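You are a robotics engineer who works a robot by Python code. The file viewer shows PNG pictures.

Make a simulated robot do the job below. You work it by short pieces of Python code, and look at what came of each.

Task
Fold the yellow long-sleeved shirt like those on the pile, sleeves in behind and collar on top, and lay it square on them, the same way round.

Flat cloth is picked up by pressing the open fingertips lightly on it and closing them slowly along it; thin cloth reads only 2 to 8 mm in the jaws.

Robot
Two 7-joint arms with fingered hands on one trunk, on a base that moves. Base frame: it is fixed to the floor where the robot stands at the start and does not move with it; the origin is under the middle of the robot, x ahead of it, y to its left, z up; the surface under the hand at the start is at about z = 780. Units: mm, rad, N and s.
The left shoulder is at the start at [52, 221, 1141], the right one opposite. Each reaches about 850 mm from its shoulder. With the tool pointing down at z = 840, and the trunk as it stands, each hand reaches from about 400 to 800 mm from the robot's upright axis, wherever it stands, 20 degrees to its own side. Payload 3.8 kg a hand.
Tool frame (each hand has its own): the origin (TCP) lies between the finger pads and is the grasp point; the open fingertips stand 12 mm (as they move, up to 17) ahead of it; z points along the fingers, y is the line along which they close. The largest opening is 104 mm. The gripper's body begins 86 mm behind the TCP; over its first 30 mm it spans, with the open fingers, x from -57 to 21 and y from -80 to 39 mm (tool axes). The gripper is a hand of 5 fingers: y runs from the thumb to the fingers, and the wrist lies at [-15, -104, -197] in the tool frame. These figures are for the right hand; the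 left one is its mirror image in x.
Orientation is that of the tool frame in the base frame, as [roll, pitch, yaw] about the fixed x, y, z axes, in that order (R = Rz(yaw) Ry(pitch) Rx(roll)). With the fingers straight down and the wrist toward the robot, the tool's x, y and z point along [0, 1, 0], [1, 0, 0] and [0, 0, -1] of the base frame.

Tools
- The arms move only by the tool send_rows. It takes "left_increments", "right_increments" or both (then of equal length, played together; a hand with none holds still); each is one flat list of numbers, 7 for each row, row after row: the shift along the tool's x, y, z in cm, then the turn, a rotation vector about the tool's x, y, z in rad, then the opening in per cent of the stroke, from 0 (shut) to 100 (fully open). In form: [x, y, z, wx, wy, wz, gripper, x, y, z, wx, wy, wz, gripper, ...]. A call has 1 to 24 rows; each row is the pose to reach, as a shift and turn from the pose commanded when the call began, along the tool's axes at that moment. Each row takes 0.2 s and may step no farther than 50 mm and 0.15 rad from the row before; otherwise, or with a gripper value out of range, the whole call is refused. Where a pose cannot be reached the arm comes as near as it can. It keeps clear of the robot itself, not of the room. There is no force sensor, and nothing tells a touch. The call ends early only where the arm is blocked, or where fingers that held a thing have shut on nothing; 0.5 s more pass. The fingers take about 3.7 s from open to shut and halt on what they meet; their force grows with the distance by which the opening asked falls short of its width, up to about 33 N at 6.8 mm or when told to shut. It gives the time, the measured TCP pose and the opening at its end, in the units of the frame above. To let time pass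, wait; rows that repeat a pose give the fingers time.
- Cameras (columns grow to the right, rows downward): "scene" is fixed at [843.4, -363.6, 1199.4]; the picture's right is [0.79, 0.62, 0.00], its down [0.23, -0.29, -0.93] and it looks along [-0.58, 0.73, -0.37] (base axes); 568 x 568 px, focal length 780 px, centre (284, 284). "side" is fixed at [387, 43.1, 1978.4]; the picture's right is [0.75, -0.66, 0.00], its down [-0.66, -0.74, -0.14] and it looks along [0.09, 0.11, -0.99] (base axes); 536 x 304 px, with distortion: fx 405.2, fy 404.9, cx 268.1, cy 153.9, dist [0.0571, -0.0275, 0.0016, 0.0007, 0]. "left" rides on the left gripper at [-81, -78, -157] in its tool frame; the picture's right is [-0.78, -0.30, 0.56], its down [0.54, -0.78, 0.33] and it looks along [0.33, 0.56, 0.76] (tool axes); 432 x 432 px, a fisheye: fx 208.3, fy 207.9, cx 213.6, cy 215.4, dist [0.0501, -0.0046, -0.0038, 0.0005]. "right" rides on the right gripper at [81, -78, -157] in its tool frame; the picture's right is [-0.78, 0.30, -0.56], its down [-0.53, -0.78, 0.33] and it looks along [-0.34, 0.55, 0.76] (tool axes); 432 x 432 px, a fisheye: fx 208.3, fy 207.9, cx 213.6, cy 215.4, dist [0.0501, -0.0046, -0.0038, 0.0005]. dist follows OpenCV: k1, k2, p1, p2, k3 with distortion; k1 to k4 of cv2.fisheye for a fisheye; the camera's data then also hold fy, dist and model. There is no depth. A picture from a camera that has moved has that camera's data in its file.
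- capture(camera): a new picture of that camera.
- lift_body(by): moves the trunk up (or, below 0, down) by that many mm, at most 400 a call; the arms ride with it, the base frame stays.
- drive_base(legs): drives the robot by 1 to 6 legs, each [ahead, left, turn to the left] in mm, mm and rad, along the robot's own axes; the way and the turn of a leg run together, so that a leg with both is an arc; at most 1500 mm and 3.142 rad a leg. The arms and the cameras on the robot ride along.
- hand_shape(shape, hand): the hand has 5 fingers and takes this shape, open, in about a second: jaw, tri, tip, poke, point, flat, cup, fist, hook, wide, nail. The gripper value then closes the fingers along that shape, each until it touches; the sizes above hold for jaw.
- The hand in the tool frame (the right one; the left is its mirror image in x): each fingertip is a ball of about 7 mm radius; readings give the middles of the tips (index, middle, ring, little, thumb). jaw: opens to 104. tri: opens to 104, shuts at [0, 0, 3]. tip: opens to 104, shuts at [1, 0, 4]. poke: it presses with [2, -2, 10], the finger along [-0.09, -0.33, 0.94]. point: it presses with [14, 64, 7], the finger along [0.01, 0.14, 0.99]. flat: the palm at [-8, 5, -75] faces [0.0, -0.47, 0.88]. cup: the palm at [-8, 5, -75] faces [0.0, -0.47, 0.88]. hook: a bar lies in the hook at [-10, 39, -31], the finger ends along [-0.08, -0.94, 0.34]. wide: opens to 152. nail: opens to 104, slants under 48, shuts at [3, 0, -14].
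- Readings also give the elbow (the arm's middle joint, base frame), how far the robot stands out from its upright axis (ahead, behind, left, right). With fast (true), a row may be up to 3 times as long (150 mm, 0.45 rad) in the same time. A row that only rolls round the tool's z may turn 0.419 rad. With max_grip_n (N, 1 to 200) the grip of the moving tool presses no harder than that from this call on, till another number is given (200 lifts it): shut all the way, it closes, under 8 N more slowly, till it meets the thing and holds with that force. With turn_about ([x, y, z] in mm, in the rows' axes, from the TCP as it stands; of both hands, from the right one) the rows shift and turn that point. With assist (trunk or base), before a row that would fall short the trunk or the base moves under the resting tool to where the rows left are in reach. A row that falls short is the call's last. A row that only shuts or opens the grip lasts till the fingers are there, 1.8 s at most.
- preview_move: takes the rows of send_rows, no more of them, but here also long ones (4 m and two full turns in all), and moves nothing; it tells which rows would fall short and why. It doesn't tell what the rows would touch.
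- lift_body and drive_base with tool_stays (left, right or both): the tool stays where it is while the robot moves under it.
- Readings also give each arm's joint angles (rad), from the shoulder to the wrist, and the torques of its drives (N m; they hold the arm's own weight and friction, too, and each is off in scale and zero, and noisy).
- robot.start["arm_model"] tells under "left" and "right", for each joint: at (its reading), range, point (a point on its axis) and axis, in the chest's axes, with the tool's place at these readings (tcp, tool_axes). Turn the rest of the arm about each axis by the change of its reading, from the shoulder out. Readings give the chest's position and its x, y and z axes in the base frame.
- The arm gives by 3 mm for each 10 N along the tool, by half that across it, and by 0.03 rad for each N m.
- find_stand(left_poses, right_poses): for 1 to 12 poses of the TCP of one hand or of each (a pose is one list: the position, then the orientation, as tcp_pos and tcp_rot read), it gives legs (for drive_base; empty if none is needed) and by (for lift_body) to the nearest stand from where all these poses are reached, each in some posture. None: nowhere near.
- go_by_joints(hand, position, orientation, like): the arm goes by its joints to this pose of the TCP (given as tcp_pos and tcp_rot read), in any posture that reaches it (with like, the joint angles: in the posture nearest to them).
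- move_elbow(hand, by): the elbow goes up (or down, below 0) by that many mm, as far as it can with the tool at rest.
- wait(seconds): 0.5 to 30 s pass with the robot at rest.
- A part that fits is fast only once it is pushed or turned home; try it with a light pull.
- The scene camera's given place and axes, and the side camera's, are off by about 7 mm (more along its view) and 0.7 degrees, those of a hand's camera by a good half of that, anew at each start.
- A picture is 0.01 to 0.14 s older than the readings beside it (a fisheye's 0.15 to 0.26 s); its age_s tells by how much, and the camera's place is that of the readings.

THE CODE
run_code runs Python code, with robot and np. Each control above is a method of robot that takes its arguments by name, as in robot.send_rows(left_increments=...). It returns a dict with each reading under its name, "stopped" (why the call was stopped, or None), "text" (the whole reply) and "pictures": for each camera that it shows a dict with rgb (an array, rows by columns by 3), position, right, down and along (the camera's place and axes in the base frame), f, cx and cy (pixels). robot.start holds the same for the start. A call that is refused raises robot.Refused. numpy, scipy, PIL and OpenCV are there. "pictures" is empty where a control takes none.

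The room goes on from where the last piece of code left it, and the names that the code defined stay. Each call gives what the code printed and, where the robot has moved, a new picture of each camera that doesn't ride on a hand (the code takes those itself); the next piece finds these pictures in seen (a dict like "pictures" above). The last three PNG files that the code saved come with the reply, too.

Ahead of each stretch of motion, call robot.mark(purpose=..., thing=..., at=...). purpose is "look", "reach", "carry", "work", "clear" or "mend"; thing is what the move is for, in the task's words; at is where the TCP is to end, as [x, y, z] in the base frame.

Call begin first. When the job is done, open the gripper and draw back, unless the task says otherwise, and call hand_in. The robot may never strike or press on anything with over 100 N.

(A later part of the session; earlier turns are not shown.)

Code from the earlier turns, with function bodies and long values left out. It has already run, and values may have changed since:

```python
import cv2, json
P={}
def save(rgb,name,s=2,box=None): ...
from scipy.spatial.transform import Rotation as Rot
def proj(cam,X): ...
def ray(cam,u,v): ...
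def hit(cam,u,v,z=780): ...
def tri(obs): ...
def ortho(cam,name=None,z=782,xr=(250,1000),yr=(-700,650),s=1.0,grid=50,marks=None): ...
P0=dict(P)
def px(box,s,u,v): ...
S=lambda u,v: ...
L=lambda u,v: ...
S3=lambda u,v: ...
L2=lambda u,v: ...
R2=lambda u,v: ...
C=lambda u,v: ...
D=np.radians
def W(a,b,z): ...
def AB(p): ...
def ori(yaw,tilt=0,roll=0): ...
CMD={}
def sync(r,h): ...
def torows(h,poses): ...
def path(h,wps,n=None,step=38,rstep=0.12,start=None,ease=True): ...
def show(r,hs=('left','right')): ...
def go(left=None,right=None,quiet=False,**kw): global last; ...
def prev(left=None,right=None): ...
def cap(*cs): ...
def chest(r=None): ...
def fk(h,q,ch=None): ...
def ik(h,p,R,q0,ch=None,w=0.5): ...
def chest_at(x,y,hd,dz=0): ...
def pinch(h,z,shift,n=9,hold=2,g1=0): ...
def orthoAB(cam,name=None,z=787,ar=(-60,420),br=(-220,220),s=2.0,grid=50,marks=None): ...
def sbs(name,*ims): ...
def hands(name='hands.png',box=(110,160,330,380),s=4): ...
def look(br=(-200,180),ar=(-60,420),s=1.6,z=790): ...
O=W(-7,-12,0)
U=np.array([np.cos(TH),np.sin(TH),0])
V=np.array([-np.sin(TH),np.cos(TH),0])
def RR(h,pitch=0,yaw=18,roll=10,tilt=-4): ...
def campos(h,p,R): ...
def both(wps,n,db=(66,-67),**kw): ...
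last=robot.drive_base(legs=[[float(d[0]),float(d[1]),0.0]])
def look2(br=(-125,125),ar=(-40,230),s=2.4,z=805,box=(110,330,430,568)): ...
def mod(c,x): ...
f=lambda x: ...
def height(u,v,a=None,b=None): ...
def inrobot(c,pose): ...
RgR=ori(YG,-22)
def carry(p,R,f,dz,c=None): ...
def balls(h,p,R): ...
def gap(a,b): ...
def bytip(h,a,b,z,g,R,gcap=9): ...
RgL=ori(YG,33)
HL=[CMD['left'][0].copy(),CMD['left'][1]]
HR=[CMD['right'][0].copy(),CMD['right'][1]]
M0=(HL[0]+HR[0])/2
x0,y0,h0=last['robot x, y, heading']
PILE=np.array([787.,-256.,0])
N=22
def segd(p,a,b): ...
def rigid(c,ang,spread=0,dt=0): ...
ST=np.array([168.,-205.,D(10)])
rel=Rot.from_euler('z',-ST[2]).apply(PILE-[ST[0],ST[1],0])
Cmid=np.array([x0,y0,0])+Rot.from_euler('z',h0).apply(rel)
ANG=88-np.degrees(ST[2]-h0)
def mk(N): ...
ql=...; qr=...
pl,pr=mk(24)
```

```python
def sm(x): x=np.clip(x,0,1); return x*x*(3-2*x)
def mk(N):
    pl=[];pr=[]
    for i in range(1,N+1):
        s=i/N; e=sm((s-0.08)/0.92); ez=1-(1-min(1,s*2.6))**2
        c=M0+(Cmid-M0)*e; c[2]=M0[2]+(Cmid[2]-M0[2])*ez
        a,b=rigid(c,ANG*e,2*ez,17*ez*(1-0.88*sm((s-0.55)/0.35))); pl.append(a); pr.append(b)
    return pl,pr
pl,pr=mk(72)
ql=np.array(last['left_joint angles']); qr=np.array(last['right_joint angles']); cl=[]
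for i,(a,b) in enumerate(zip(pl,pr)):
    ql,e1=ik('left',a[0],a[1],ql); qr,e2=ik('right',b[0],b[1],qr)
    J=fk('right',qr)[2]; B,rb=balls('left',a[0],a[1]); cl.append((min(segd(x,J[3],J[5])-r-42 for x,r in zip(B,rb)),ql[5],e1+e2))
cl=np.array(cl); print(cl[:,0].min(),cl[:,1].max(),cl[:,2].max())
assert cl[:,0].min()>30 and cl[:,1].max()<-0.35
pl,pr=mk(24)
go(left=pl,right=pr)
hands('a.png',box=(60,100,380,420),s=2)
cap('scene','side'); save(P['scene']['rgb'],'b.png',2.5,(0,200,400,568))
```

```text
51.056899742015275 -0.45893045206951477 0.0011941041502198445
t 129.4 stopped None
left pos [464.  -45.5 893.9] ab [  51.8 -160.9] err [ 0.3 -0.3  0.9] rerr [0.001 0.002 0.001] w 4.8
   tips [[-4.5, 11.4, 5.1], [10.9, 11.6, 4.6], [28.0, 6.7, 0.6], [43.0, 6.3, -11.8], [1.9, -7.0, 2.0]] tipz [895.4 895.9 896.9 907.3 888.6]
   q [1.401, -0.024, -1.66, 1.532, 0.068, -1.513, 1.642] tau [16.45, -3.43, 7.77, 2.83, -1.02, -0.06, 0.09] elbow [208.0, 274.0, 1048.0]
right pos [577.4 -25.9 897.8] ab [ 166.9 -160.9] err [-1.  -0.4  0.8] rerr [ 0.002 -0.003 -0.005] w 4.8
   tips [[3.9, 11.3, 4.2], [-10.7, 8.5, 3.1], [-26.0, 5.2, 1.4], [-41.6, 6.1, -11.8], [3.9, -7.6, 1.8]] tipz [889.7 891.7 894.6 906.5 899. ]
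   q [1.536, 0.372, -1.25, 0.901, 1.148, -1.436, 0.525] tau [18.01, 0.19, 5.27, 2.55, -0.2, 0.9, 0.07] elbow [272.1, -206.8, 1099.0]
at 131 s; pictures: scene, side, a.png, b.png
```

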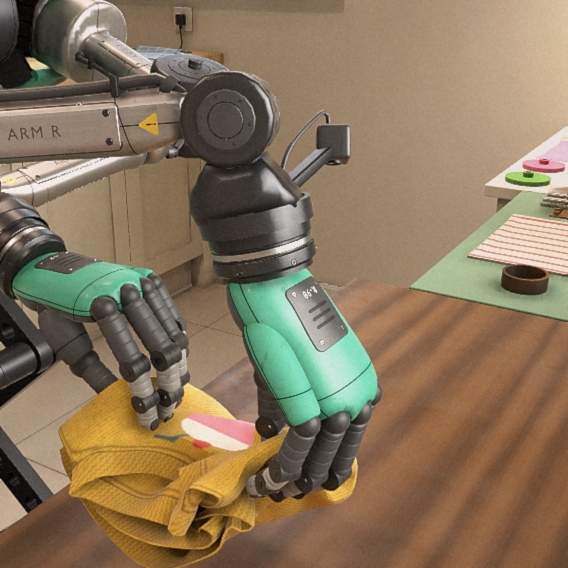

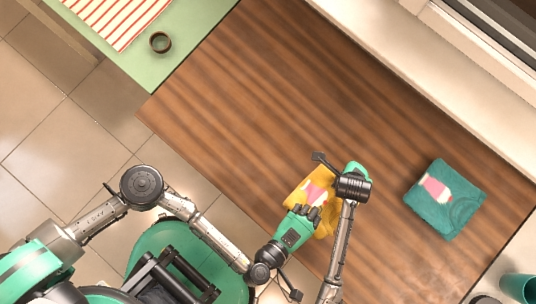

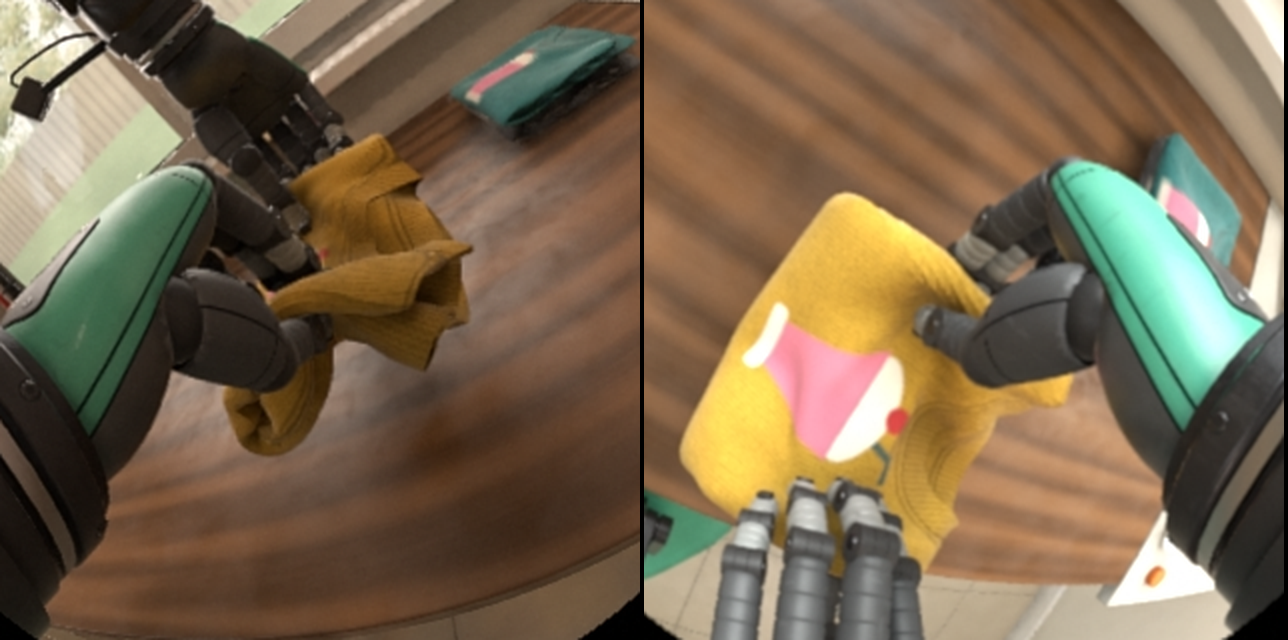

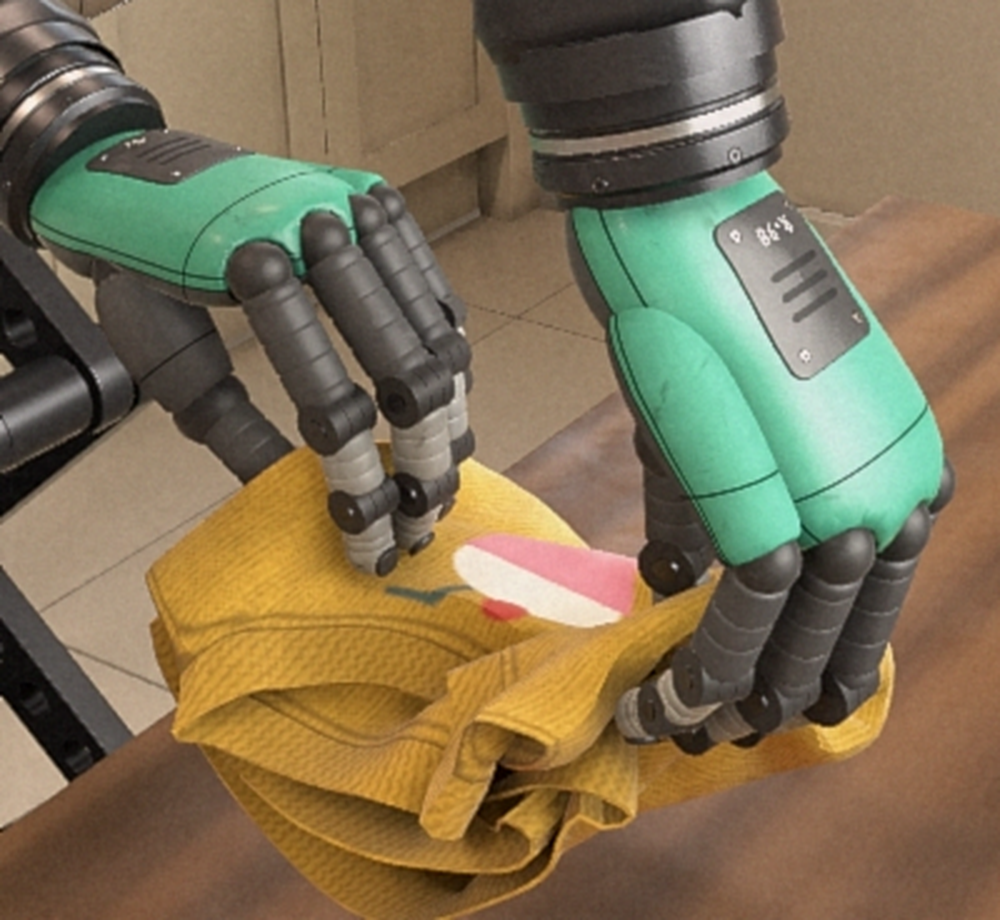

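```python
x0,y0,h0=last['robot x, y, heading']; dth=ST[2]-h0
leg=Rot.from_euler('z',-(h0+dth/2)).apply([ST[0]-x0,ST[1]-y0,0])
last=robot.drive_base(legs=[[float(leg[0]),float(leg[1]),float(dth)]])
for h in ('left','right'): sync(last,h)
cap('left','right','side')
print(last['robot x, y, heading'],last['stopped'])
# pile frame: a = ahead across the pile, b = left along it (toward the fold)
O_old,U_old,V_old=O,U,V
TH=D(6.3); H=6.3; U=np.array([np.cos(TH),np.sin(TH),0]); V=np.array([-np.sin(TH),np.cos(TH),0]); O=PILE.copy()
show(last)
sbs('c.png',orthoAB(P0['side'],s=2.4,br=(-125,125),ar=(-125,125),z=812,grid=25),orthoAB(P['side'],s=2.4,br=(-125,125),ar=(-125,125),z=875,grid=25),orthoAB(P['right'],s=2.4,br=(-125,125),ar=(-125,125),z=875,grid=25))
sbs('a.png',cv2.resize(P['left']['rgb'],None,fx=2,fy=2,interpolation=cv2.INTER_CUBIC),cv2.resize(P['right']['rgb'],None,fx=2,fy=2,interpolation=cv2.INTER_CUBIC))
```

```text
[165.4, -204.9, 0.175] None
t 133.8 stopped None
left pos [ 730.3 -273.5  893.1] ab [-58.3 -11.2] err [0. 0. 0.] rerr [0. 0. 0.] w 5.1
   tips [[-4.5, 11.4, 5.1], [10.9, 11.6, 4.6], [28.0, 6.7, 0.6], [43.0, 6.3, -11.8], [1.9, -7.0, 2.0]] tipz [894.5 895.1 896.1 906.6 887.8]
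   q [1.401, -0.024, -1.66, 1.534, 0.068, -1.513, 1.641] tau [16.0, -3.06, 8.11, 2.84, -1.09, -0.15, 0.07] elbow [459.1, 34.0, 1048.0]
right pos [ 843.1 -248.1  896.9] ab [56.6  1.7] err [0. 0. 0.] rerr [0. 0. 0.] w 4.8
   tips [[3.9, 11.3, 4.2], [-10.7, 8.5, 3.1], [-27.1, 4.5, 0.9], [-41.6, 6.1, -11.8], [3.9, -7.6, 1.8]] tipz [888.7 890.8 894.4 905.6 898.1]
   q [1.536, 0.372, -1.25, 0.899, 1.148, -1.436, 0.527] tau [17.32, 0.1, 6.24, 2.55, -0.23, 0.86, 0.05] elbow [545.8, -444.0, 1098.9]
at 134 s; pictures: scene, side, c.png, a.png
```

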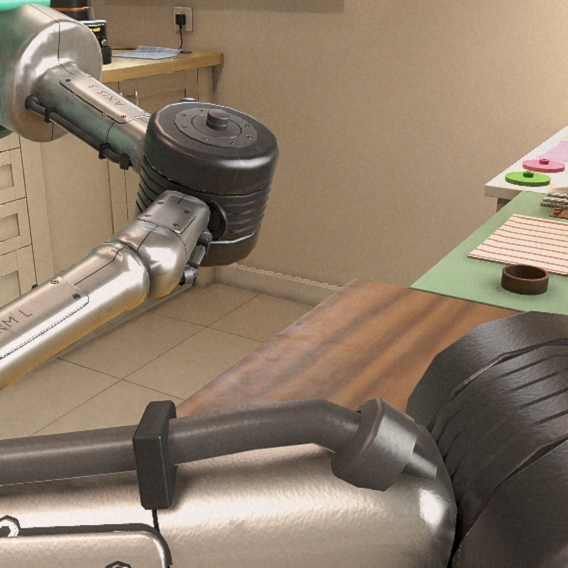

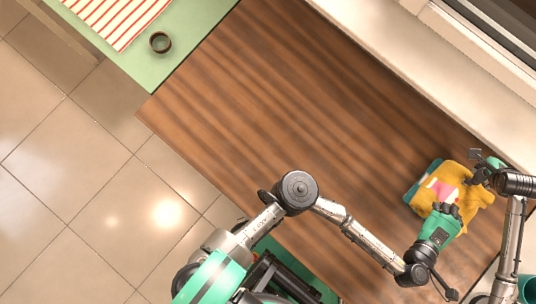

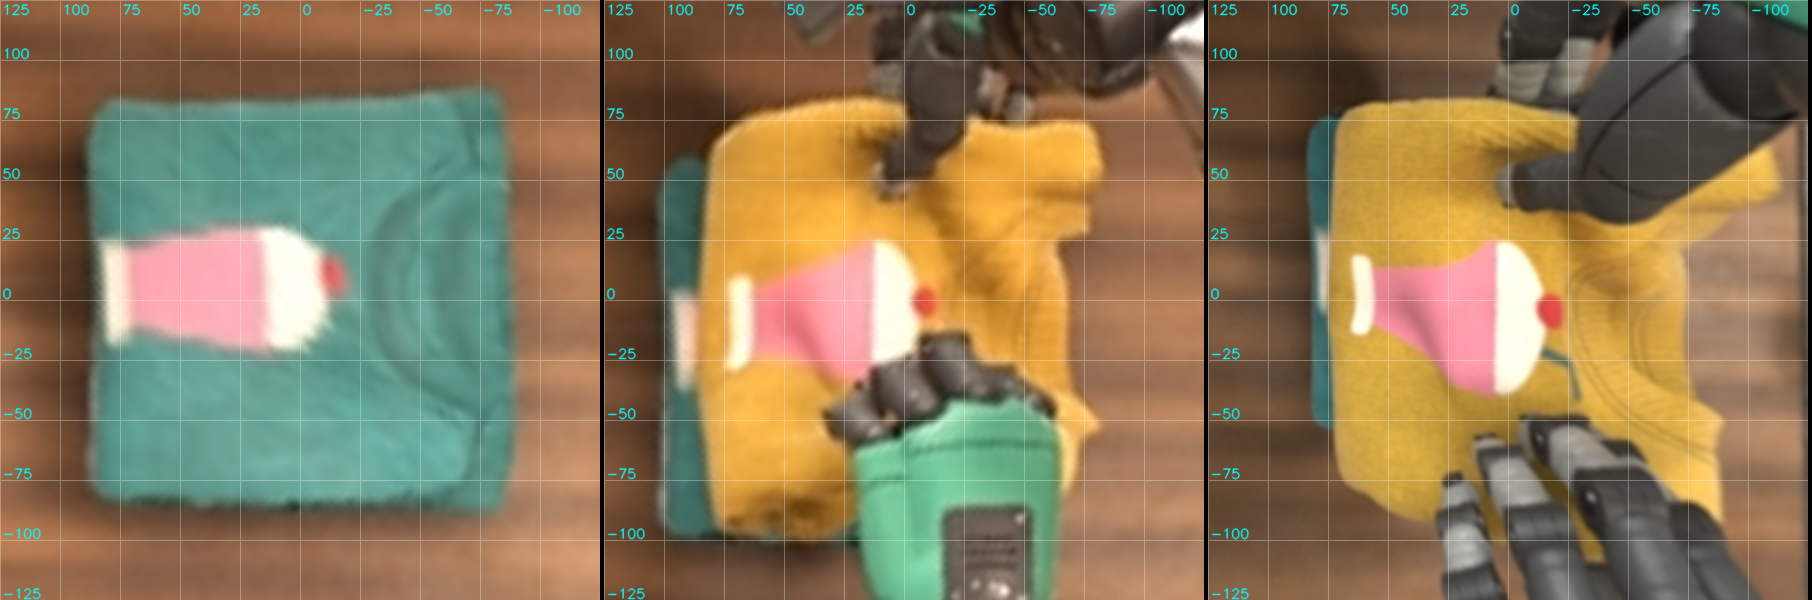

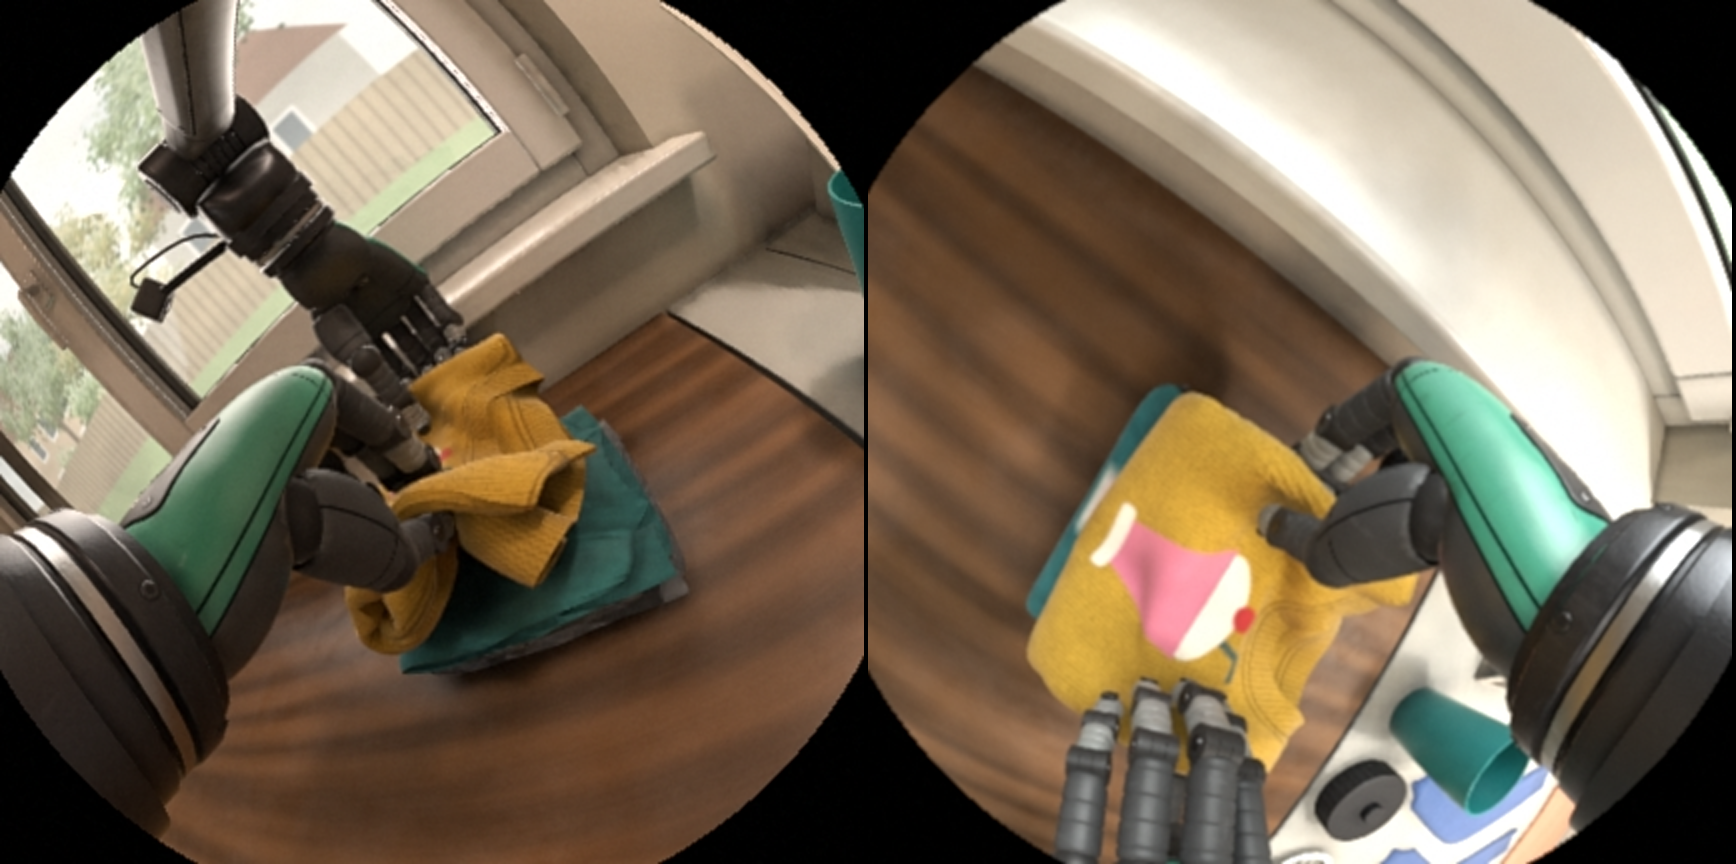

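```python
L0=CMD['left']; R0=CMD['right']; aL,bL=AB(L0[0]); aR,bR=AB(R0[0])
robot.mark(purpose='carry',thing='folded yellow shirt',at=[float(x) for x in W(aR+4,bR+3,837)])
pl=path('left',[(W(aL+4,bL-7,872),L0[1],0),(W(aL+4,bL-1,848),L0[1],0),(W(aL+4,bL+3,832),L0[1],0)],n=12)
pr=path('right',[(W(aR+4,bR-7,876),R0[1],0),(W(aR+4,bR-1,853),R0[1],0),(W(aR+4,bR+3,838),R0[1],0)],n=12)
go(left=pl,right=pr)
def look3(z=835):
    cap('left','right','side')
    sbs('c.png',orthoAB(P0['side'],s=2.4,br=(-125,125),ar=(-125,125),z=812,grid=25),orthoAB(P['side'],s=2.4,br=(-125,125),ar=(-125,125),z=z,grid=25),orthoAB(P['right'],s=2.4,br=(-125,125),ar=(-125,125),z=z,grid=25))
    hands('a.png',box=(60,100,380,420),s=3)
look3()
```

```text
t 136.7 stopped None
left pos [ 731.5 -272.5  843.5] ab [-57.  -10.3] err [-2.4 -2.4 11.5] rerr [-0.021 -0.001  0.005] w 5.3
   tips [[-4.5, 11.4, 5.1], [10.2, 12.3, 5.3], [26.6, 7.9, 1.4], [43.0, 6.3, -11.8], [2.1, -5.9, 1.9]] tipz [845.2 845.6 846.6 857.1 838.8]
   q [1.18, -0.031, -1.587, 1.431, -0.168, -1.424, 1.585] tau [3.76, -0.11, 0.42, -0.28, 3.12, -0.63, -0.02] elbow [434.0, 27.0, 992.1]
right pos [ 845.9 -245.9  848.9] ab [59.7  3.6] err [-0.8 -1.2 10.9] rerr [-0.009  0.004 -0.001] w 5.1
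   tips [[3.7, 11.2, 3.9], [-10.7, 8.5, 3.1], [-27.1, 4.5, 0.9], [-41.6, 6.1, -11.8], [3.5, -8.5, 1.7]] tipz [841.1 842.9 846.3 857.5 850.5]
   q [1.47, 0.321, -1.26, 0.799, 1.119, -1.333, 0.494] tau [6.43, -2.81, 0.38, 2.4, 0.57, 0.89, 0.14] elbow [542.9, -428.9, 1078.9]
at 137 s; pictures: scene, side, c.png, a.png
```

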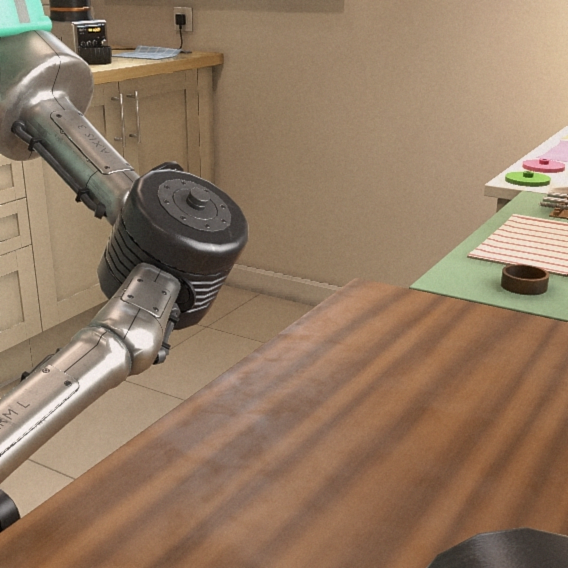

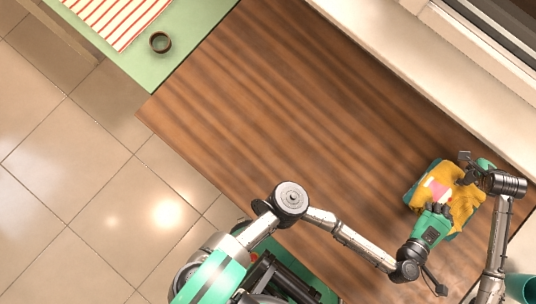

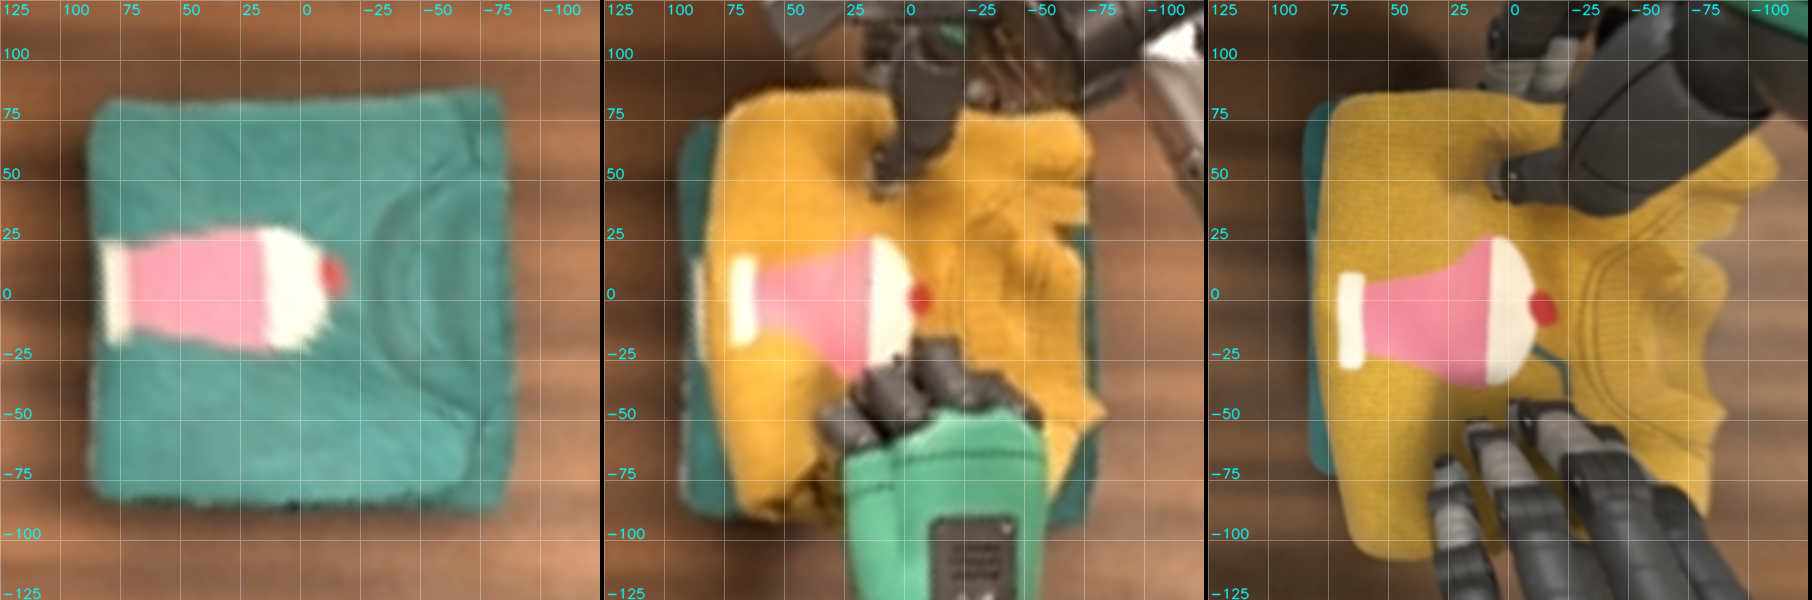

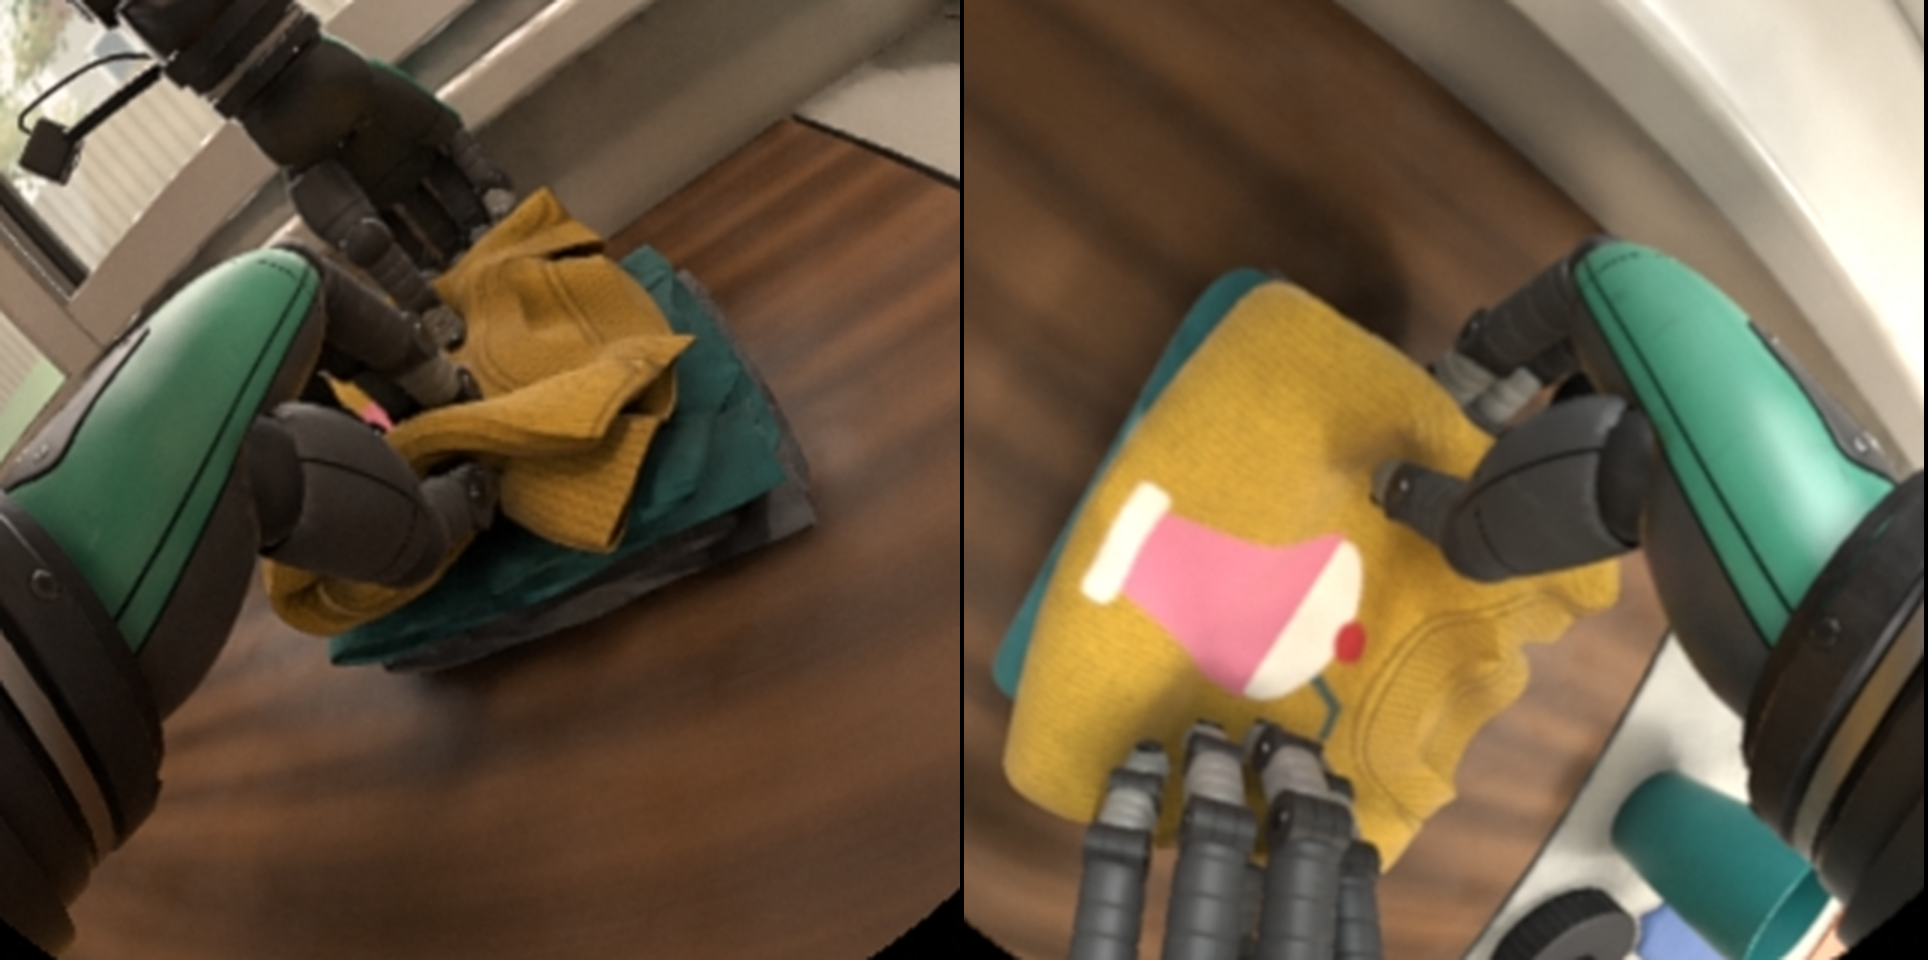

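```python
RL=CMD['left'][1]; RRt=CMD['right'][1]
go(left=[(W(-55,-9,840),RL,0),(W(-55,-9,846),RL,0),(W(-57,-9,847),RL,0),(W(-58,-9,847),RL,0)],right=[(W(60.5,4.5,846),RRt,0),(W(61,4.5,851.5),RRt,0),(W(64,4.5,852.5),RRt,0),(W(66,4.5,852.5),RRt,0)])
robot.mark(purpose='clear',thing='folded yellow shirt',at=[float(x) for x in W(115,4,915)])
sl=[(-58,849,9),(-59,851.5,17),(-61,854,24),(-65,856,30),(-72,858,34),(-82,861,37),(-92,866,39),(-102,876,40),(-112,893,40),(-122,915,40)]
sr=[(66,854,9),(67,856,17),(69,858,24),(73,860,30),(80,863,35),(89,867,39),(98,873,41),(106,884,42),(110,902,42),(108,925,42)]
go(left=[(W(a,-9,z),RL,g) for a,z,g in sl],right=[(W(a,4.5,z),RRt,g) for a,z,g in sr])
look3(850)
```

```text
t 138.2 stopped None
left pos [ 730.9 -270.   849.3] ab [-57.3  -7.8] err [0.6 1.3 2.3] rerr [-0.005  0.     0.   ] w 4.8
   tips [[-4.5, 11.4, 5.1], [11.0, 13.5, 5.4], [27.2, 6.0, 0.5], [43.0, 6.3, -11.8], [1.5, -7.2, 0.4]] tipz [850.8 851.7 852.1 862.8 845.2]
   q [1.185, -0.023, -1.567, 1.461, -0.152, -1.447, 1.562] tau [12.36, -3.88, 5.7, 4.23, -0.18, -0.24, 0.04] elbow [434.0, 30.0, 993.0]
right pos [ 850.1 -243.7  853. ] ab [64.1  5.3] err [-2.   0.6  0.5] rerr [ 0.002  0.    -0.002] w 4.8
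   tips [[3.7, 11.2, 3.9], [-10.7, 8.5, 3.1], [-27.1, 4.5, 0.9], [-41.6, 6.1, -11.8], [3.7, -8.4, 2.0]] tipz [845.1 846.9 850.5 861.6 854.3]
   q [1.484, 0.302, -1.253, 0.766, 1.121, -1.349, 0.476] tau [17.37, -0.18, 4.91, 2.55, -0.43, 1.69, 0.11] elbow [544.1, -422.9, 1082.9]
t 140.3 stopped None
left pos [ 695.  -274.   866.7] ab [-93.4  -7.8] err [ 28.3   4.3 -48.3] rerr [-0.001  0.002 -0.003] w 39.8
   tips [[-6.0, 27.0, 3.6], [11.0, 26.8, 3.9], [27.7, 28.2, 0.5], [41.3, 29.6, -12.0], [0.4, -27.3, 2.5]] tipz [877.4 877.1 880.8 892.3 850.6]
   q [1.183, 0.0, -1.574, 1.609, -0.148, -1.573, 1.552] tau [15.04, -4.52, 7.65, 3.81, -1.15, 0.02, 0.01] elbow [432.9, 37.0, 992.0]
right pos [ 877.9 -240.5  871.8] ab [92.1  5.4] err [-16.   -0.8 -53.2] rerr [-0.     0.001 -0.004] w 42.0
   tips [[6.0, 28.9, 4.3], [-10.9, 27.5, 4.0], [-27.1, 28.7, 0.2], [-42.4, 31.0, -12.4], [0.3, -28.9, 3.0]] tipz [856.9 857.7 860.8 871.6 879.9]
   q [1.614, 0.002, -1.236, 0.161, 1.175, -1.267, 0.194] tau [17.6, -0.69, 0.27, 2.23, -0.19, 1.33, 0.08] elbow [539.0, -336.0, 1121.0]
at 140 s; pictures: scene, side, c.png, a.png
```

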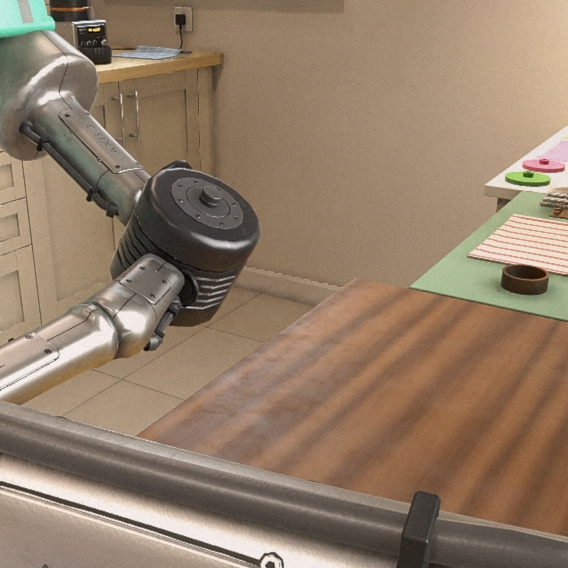

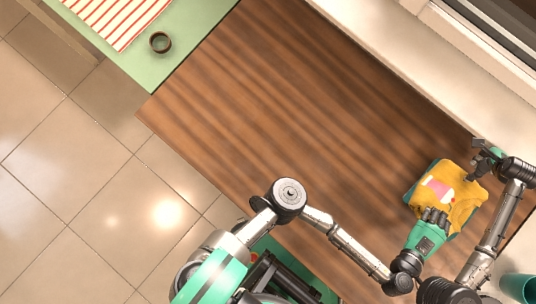

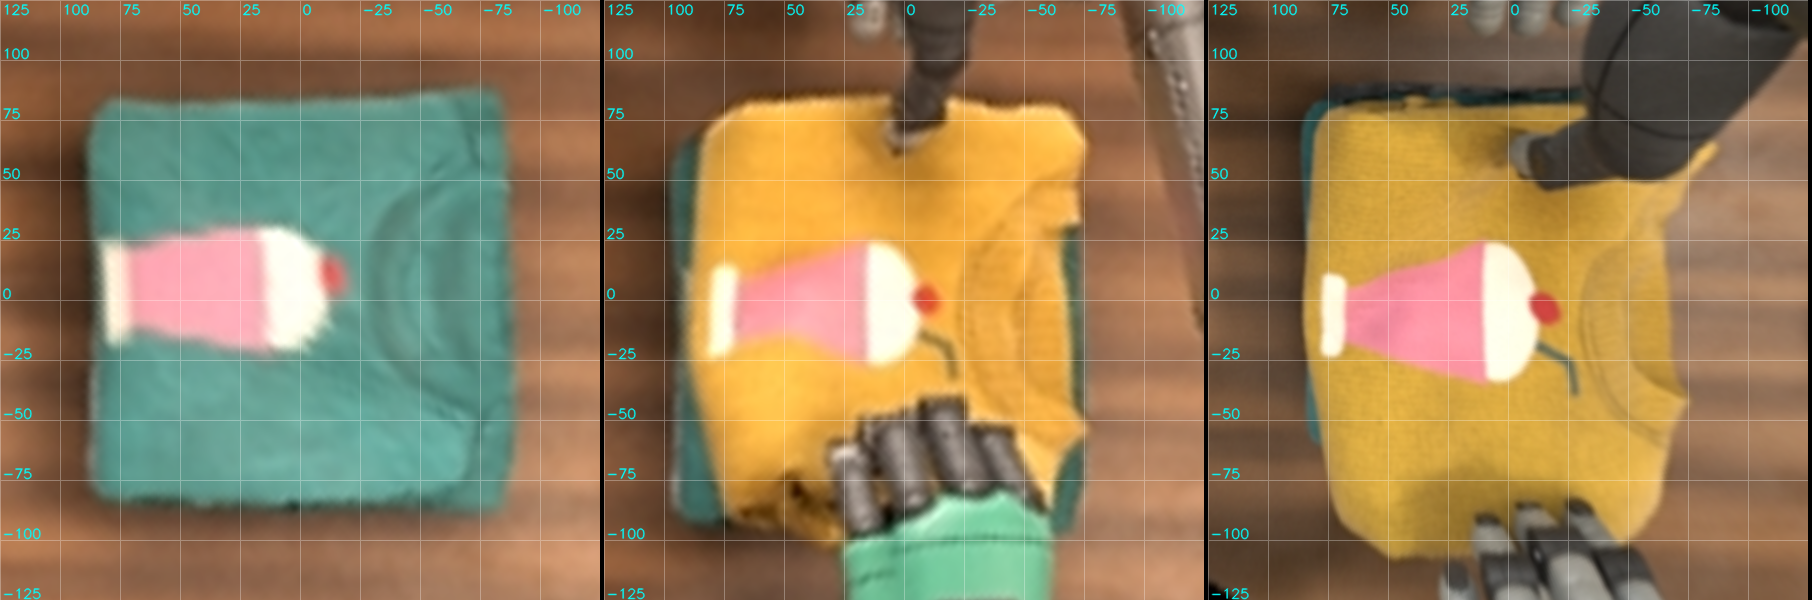

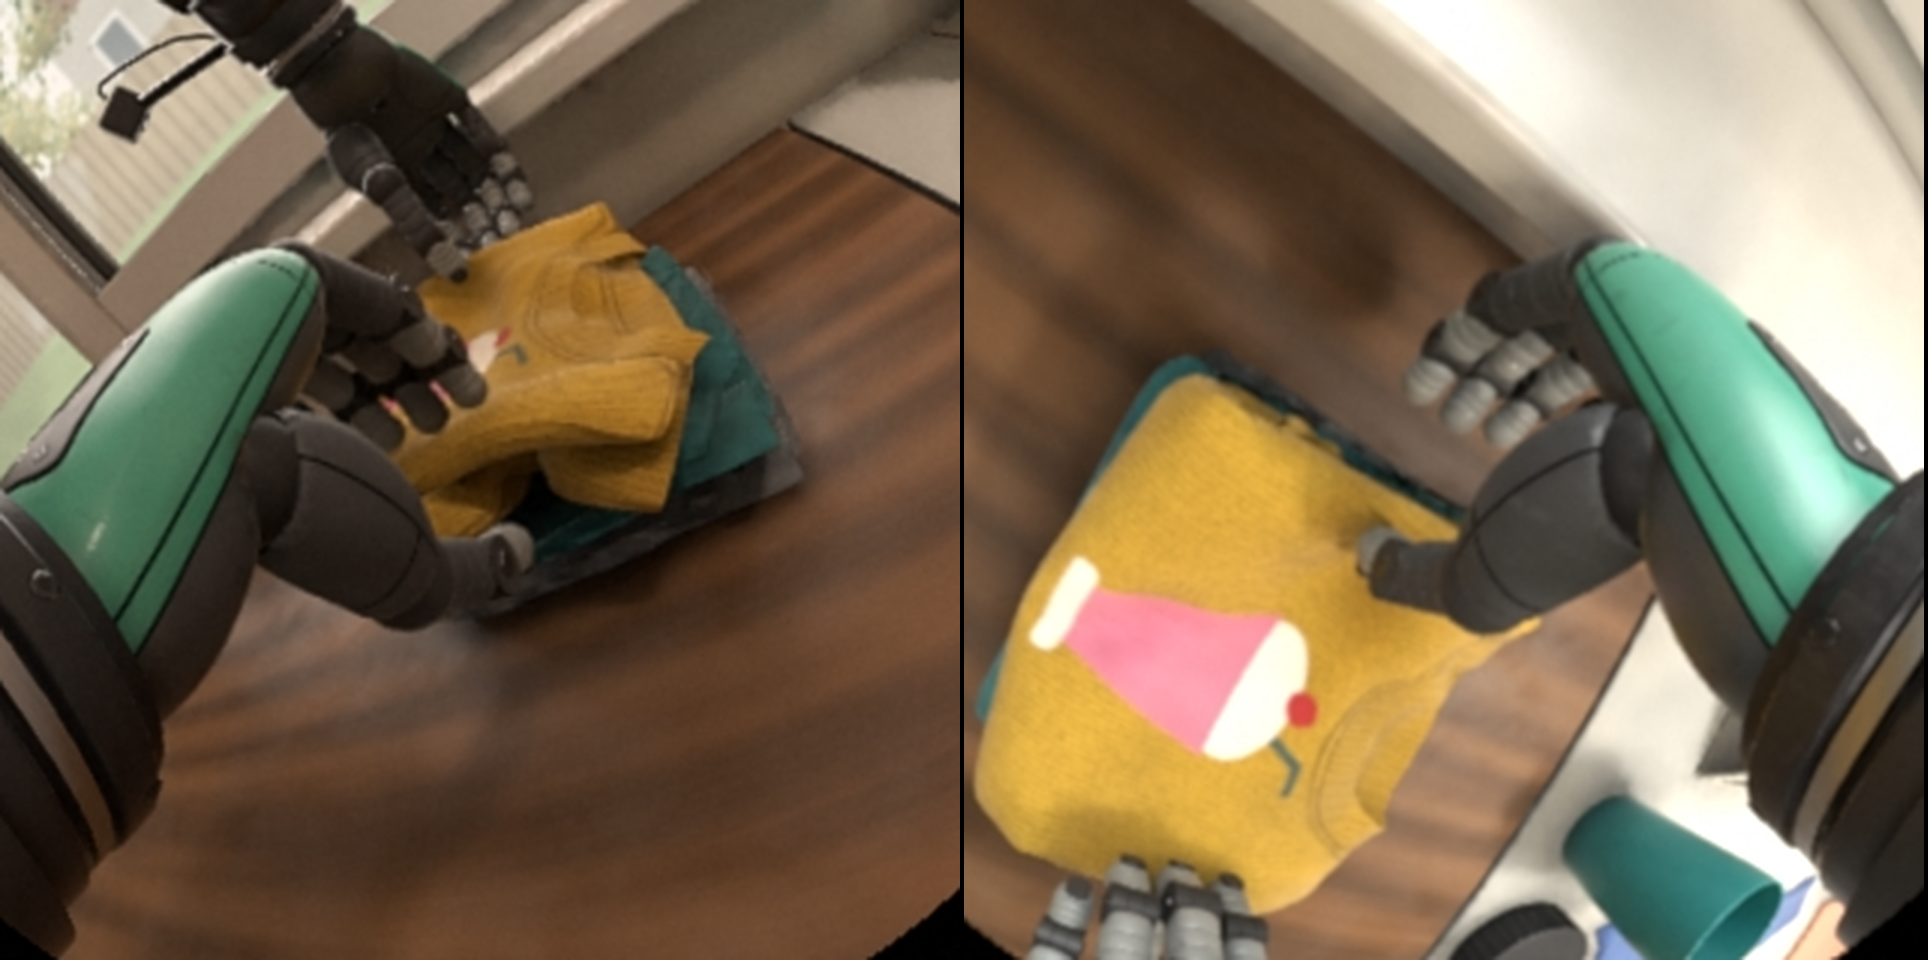

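```python
print(last['text'].split('\n')[-3:])
for h in ('left','right'): sync(last,h)
CMD['left'][2]=39; CMD['right'][2]=41
def overlay(cam,lines,s=2):
    im=cv2.resize(np.ascontiguousarray(cam['rgb']).astype(np.uint8),None,fx=s,fy=s,interpolation=cv2.INTER_CUBIC)
    for pts,col in lines:
        for u,v in proj(cam,np.array(pts)):
            if u>-100: cv2.circle(im,(int((u+.5)*s),int((v+.5)*s)),2,col,-1)
    return im
Ut=np.array([np.cos(D(7.4)),np.sin(D(7.4)),0])
def plane(cam,u,v):
    d=ray(cam,u,v); o=cam['position']-O
    return (o@Ut,cam['position'][2],d@Ut,d[2])
obs=[plane(P['left'],*px((60,100),3,u,v)) for u,v in [(500,72),(590,15),(300,232)]]
obs2=[plane(P['right'],*px((60,100),3,u-964,v)) for u,v in [(1400,75),(1530,172)]]
obs3=[plane(P0['side'],*px((0,0),3,u,v)) for u,v in [(1200,240),(1500,470)]]
for o in obs+obs2+obs3: print(np.round(o,3),[round(o[0]+o[2]*(z-o[1])/o[3]) for z in (880,900,920,940,960,980)])
sbs('a.png',overlay(P['left'],[]),overlay(P['right'],[]))
```

```text
['stands out: [770.0, 340.0, 360.0, 340.0]', 'chest position: [179.6, -202.0, 1147.0]', 'chest axes: [[0.9745, 0.1699, -0.1469], [-0.1717, 0.9852, 0.0003], [0.1447, 0.025, 0.9892]]']
[-2.39319e+02  9.61800e+02  9.96000e-01 -7.80000e-02] [803, 548, 293, 39, -216, -471]
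[-2.39319e+02  9.61800e+02  9.88000e-01 -9.00000e-02] [656, 437, 218, -1, -220, -439]
[-2.39319e+02  9.61800e+02  9.05000e-01 -6.30000e-02] [932, 645, 359, 73, -214, -500]
[ 7.9329e+01  1.0470e+03  5.4300e-01 -8.3900e-01] [187, 174, 161, 149, 136, 123]
[ 7.9329e+01  1.0470e+03  5.3000e-01 -7.9700e-01] [190, 177, 164, 150, 137, 124]
[-3.58146e+02  1.97840e+03  4.26000e-01 -9.04000e-01] [160, 150, 141, 132, 122, 113]
[-3.58146e+02  1.97840e+03  4.12000e-01 -8.64000e-01] [165, 156, 146, 137, 127, 118]
at 140 s; pictures: a.png
```

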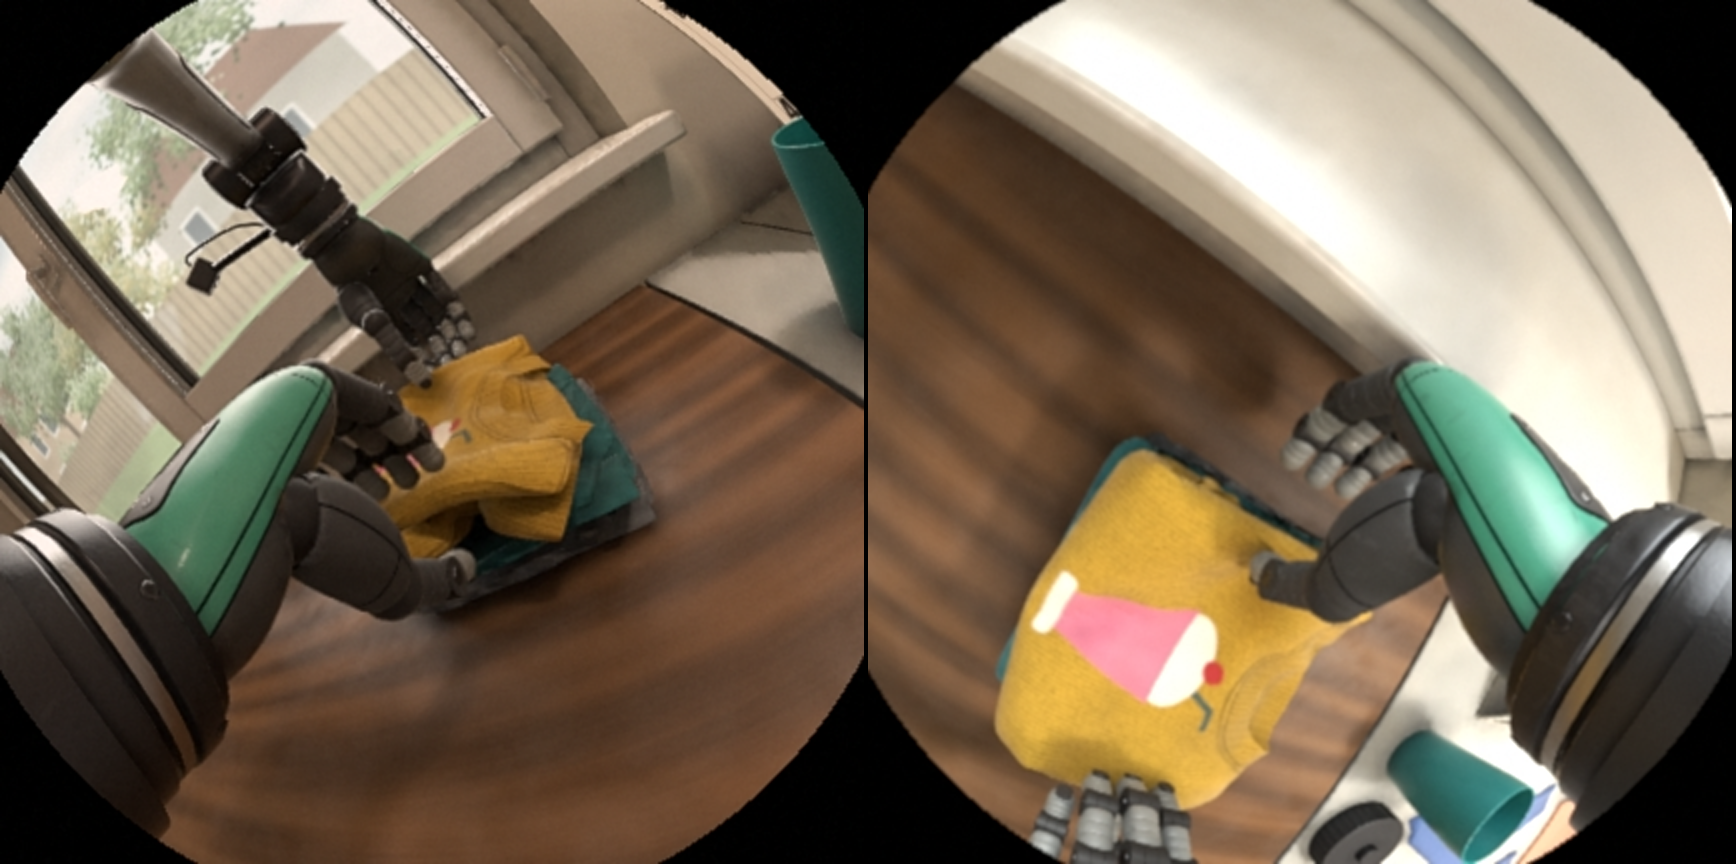

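```python
robot.mark(purpose='clear',thing='folded yellow shirt',at=[float(x) for x in W(30,-60,965)])
yawR=np.degrees(np.arctan2(*CMD['right'][1].apply([0,1,0])[[1,0]])); yawL=np.degrees(np.arctan2(*CMD['left'][1].apply([0,1,0])[[1,0]])); print(yawR,yawL)
pr=[(W(a,b,z),ori(yawR,t),42) for a,b,z,t in [(88,5,873,-19),(82,5,878,-14),(73,5,889,-7),(62,3,905,-1),(50,-8,928,3),(38,-30,950,5),(30,-52,962,5),(28,-60,965,5)]]
pl=[(W(a,b,z),ori(yawL,t),40) for a,b,z,t in [(-99,-8,872,31),(-106,-7,882,30),(-114,-2,896,29),(-122,8,912,27),(-128,25,928,25),(-132,45,940,23),(-134,62,947,22),(-135,70,950,22)]]
print([gap(a,b) for a,b in zip(pl,pr)])
go(left=pl,right=pr)
look3(855)
```

```text
7.918487187857693 7.586598519700196
[102, 94, 83, 65, 64, 57, 67, 73]
t 142.6 stopped None
left pos [ 646.4 -201.2  950.4] ab [-133.7   69.9] err [1.3 0.  0.4] rerr [-0.004 -0.004  0.006] w 41.4
   tips [[-6.0, 27.0, 3.6], [11.4, 27.4, 4.1], [27.7, 28.2, 0.5], [41.9, 30.8, -11.8], [0.0, -28.8, 2.4]] tipz [957.3 956.9 960.6 972.9 937.3]
   q [1.232, 0.239, -1.346, 2.04, 0.115, -1.777, 1.356] tau [15.0, -2.16, 7.62, 3.23, -1.04, 0.08, 0.0] elbow [430.1, 108.1, 1010.9]
right pos [ 821.5 -312.5  965.1] ab [ 28.1 -59.9] err [0.1 0.1 0.1] rerr [-0.003 -0.     0.004] w 44.0
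   tips [[6.0, 28.9, 4.3], [-10.8, 29.6, 4.3], [-27.1, 28.7, 0.2], [-42.4, 31.0, -12.4], [0.3, -28.9, 3.0]] tipz [963.4 963.5 967.5 980.3 959.5]
   q [1.48, 0.909, -1.236, 1.716, 0.902, -1.227, 0.86] tau [13.44, -0.02, 8.08, 1.2, -0.39, 0.68, -0.02] elbow [488.2, -589.1, 1103.1]
at 143 s; pictures: scene, side, c.png, a.png
```

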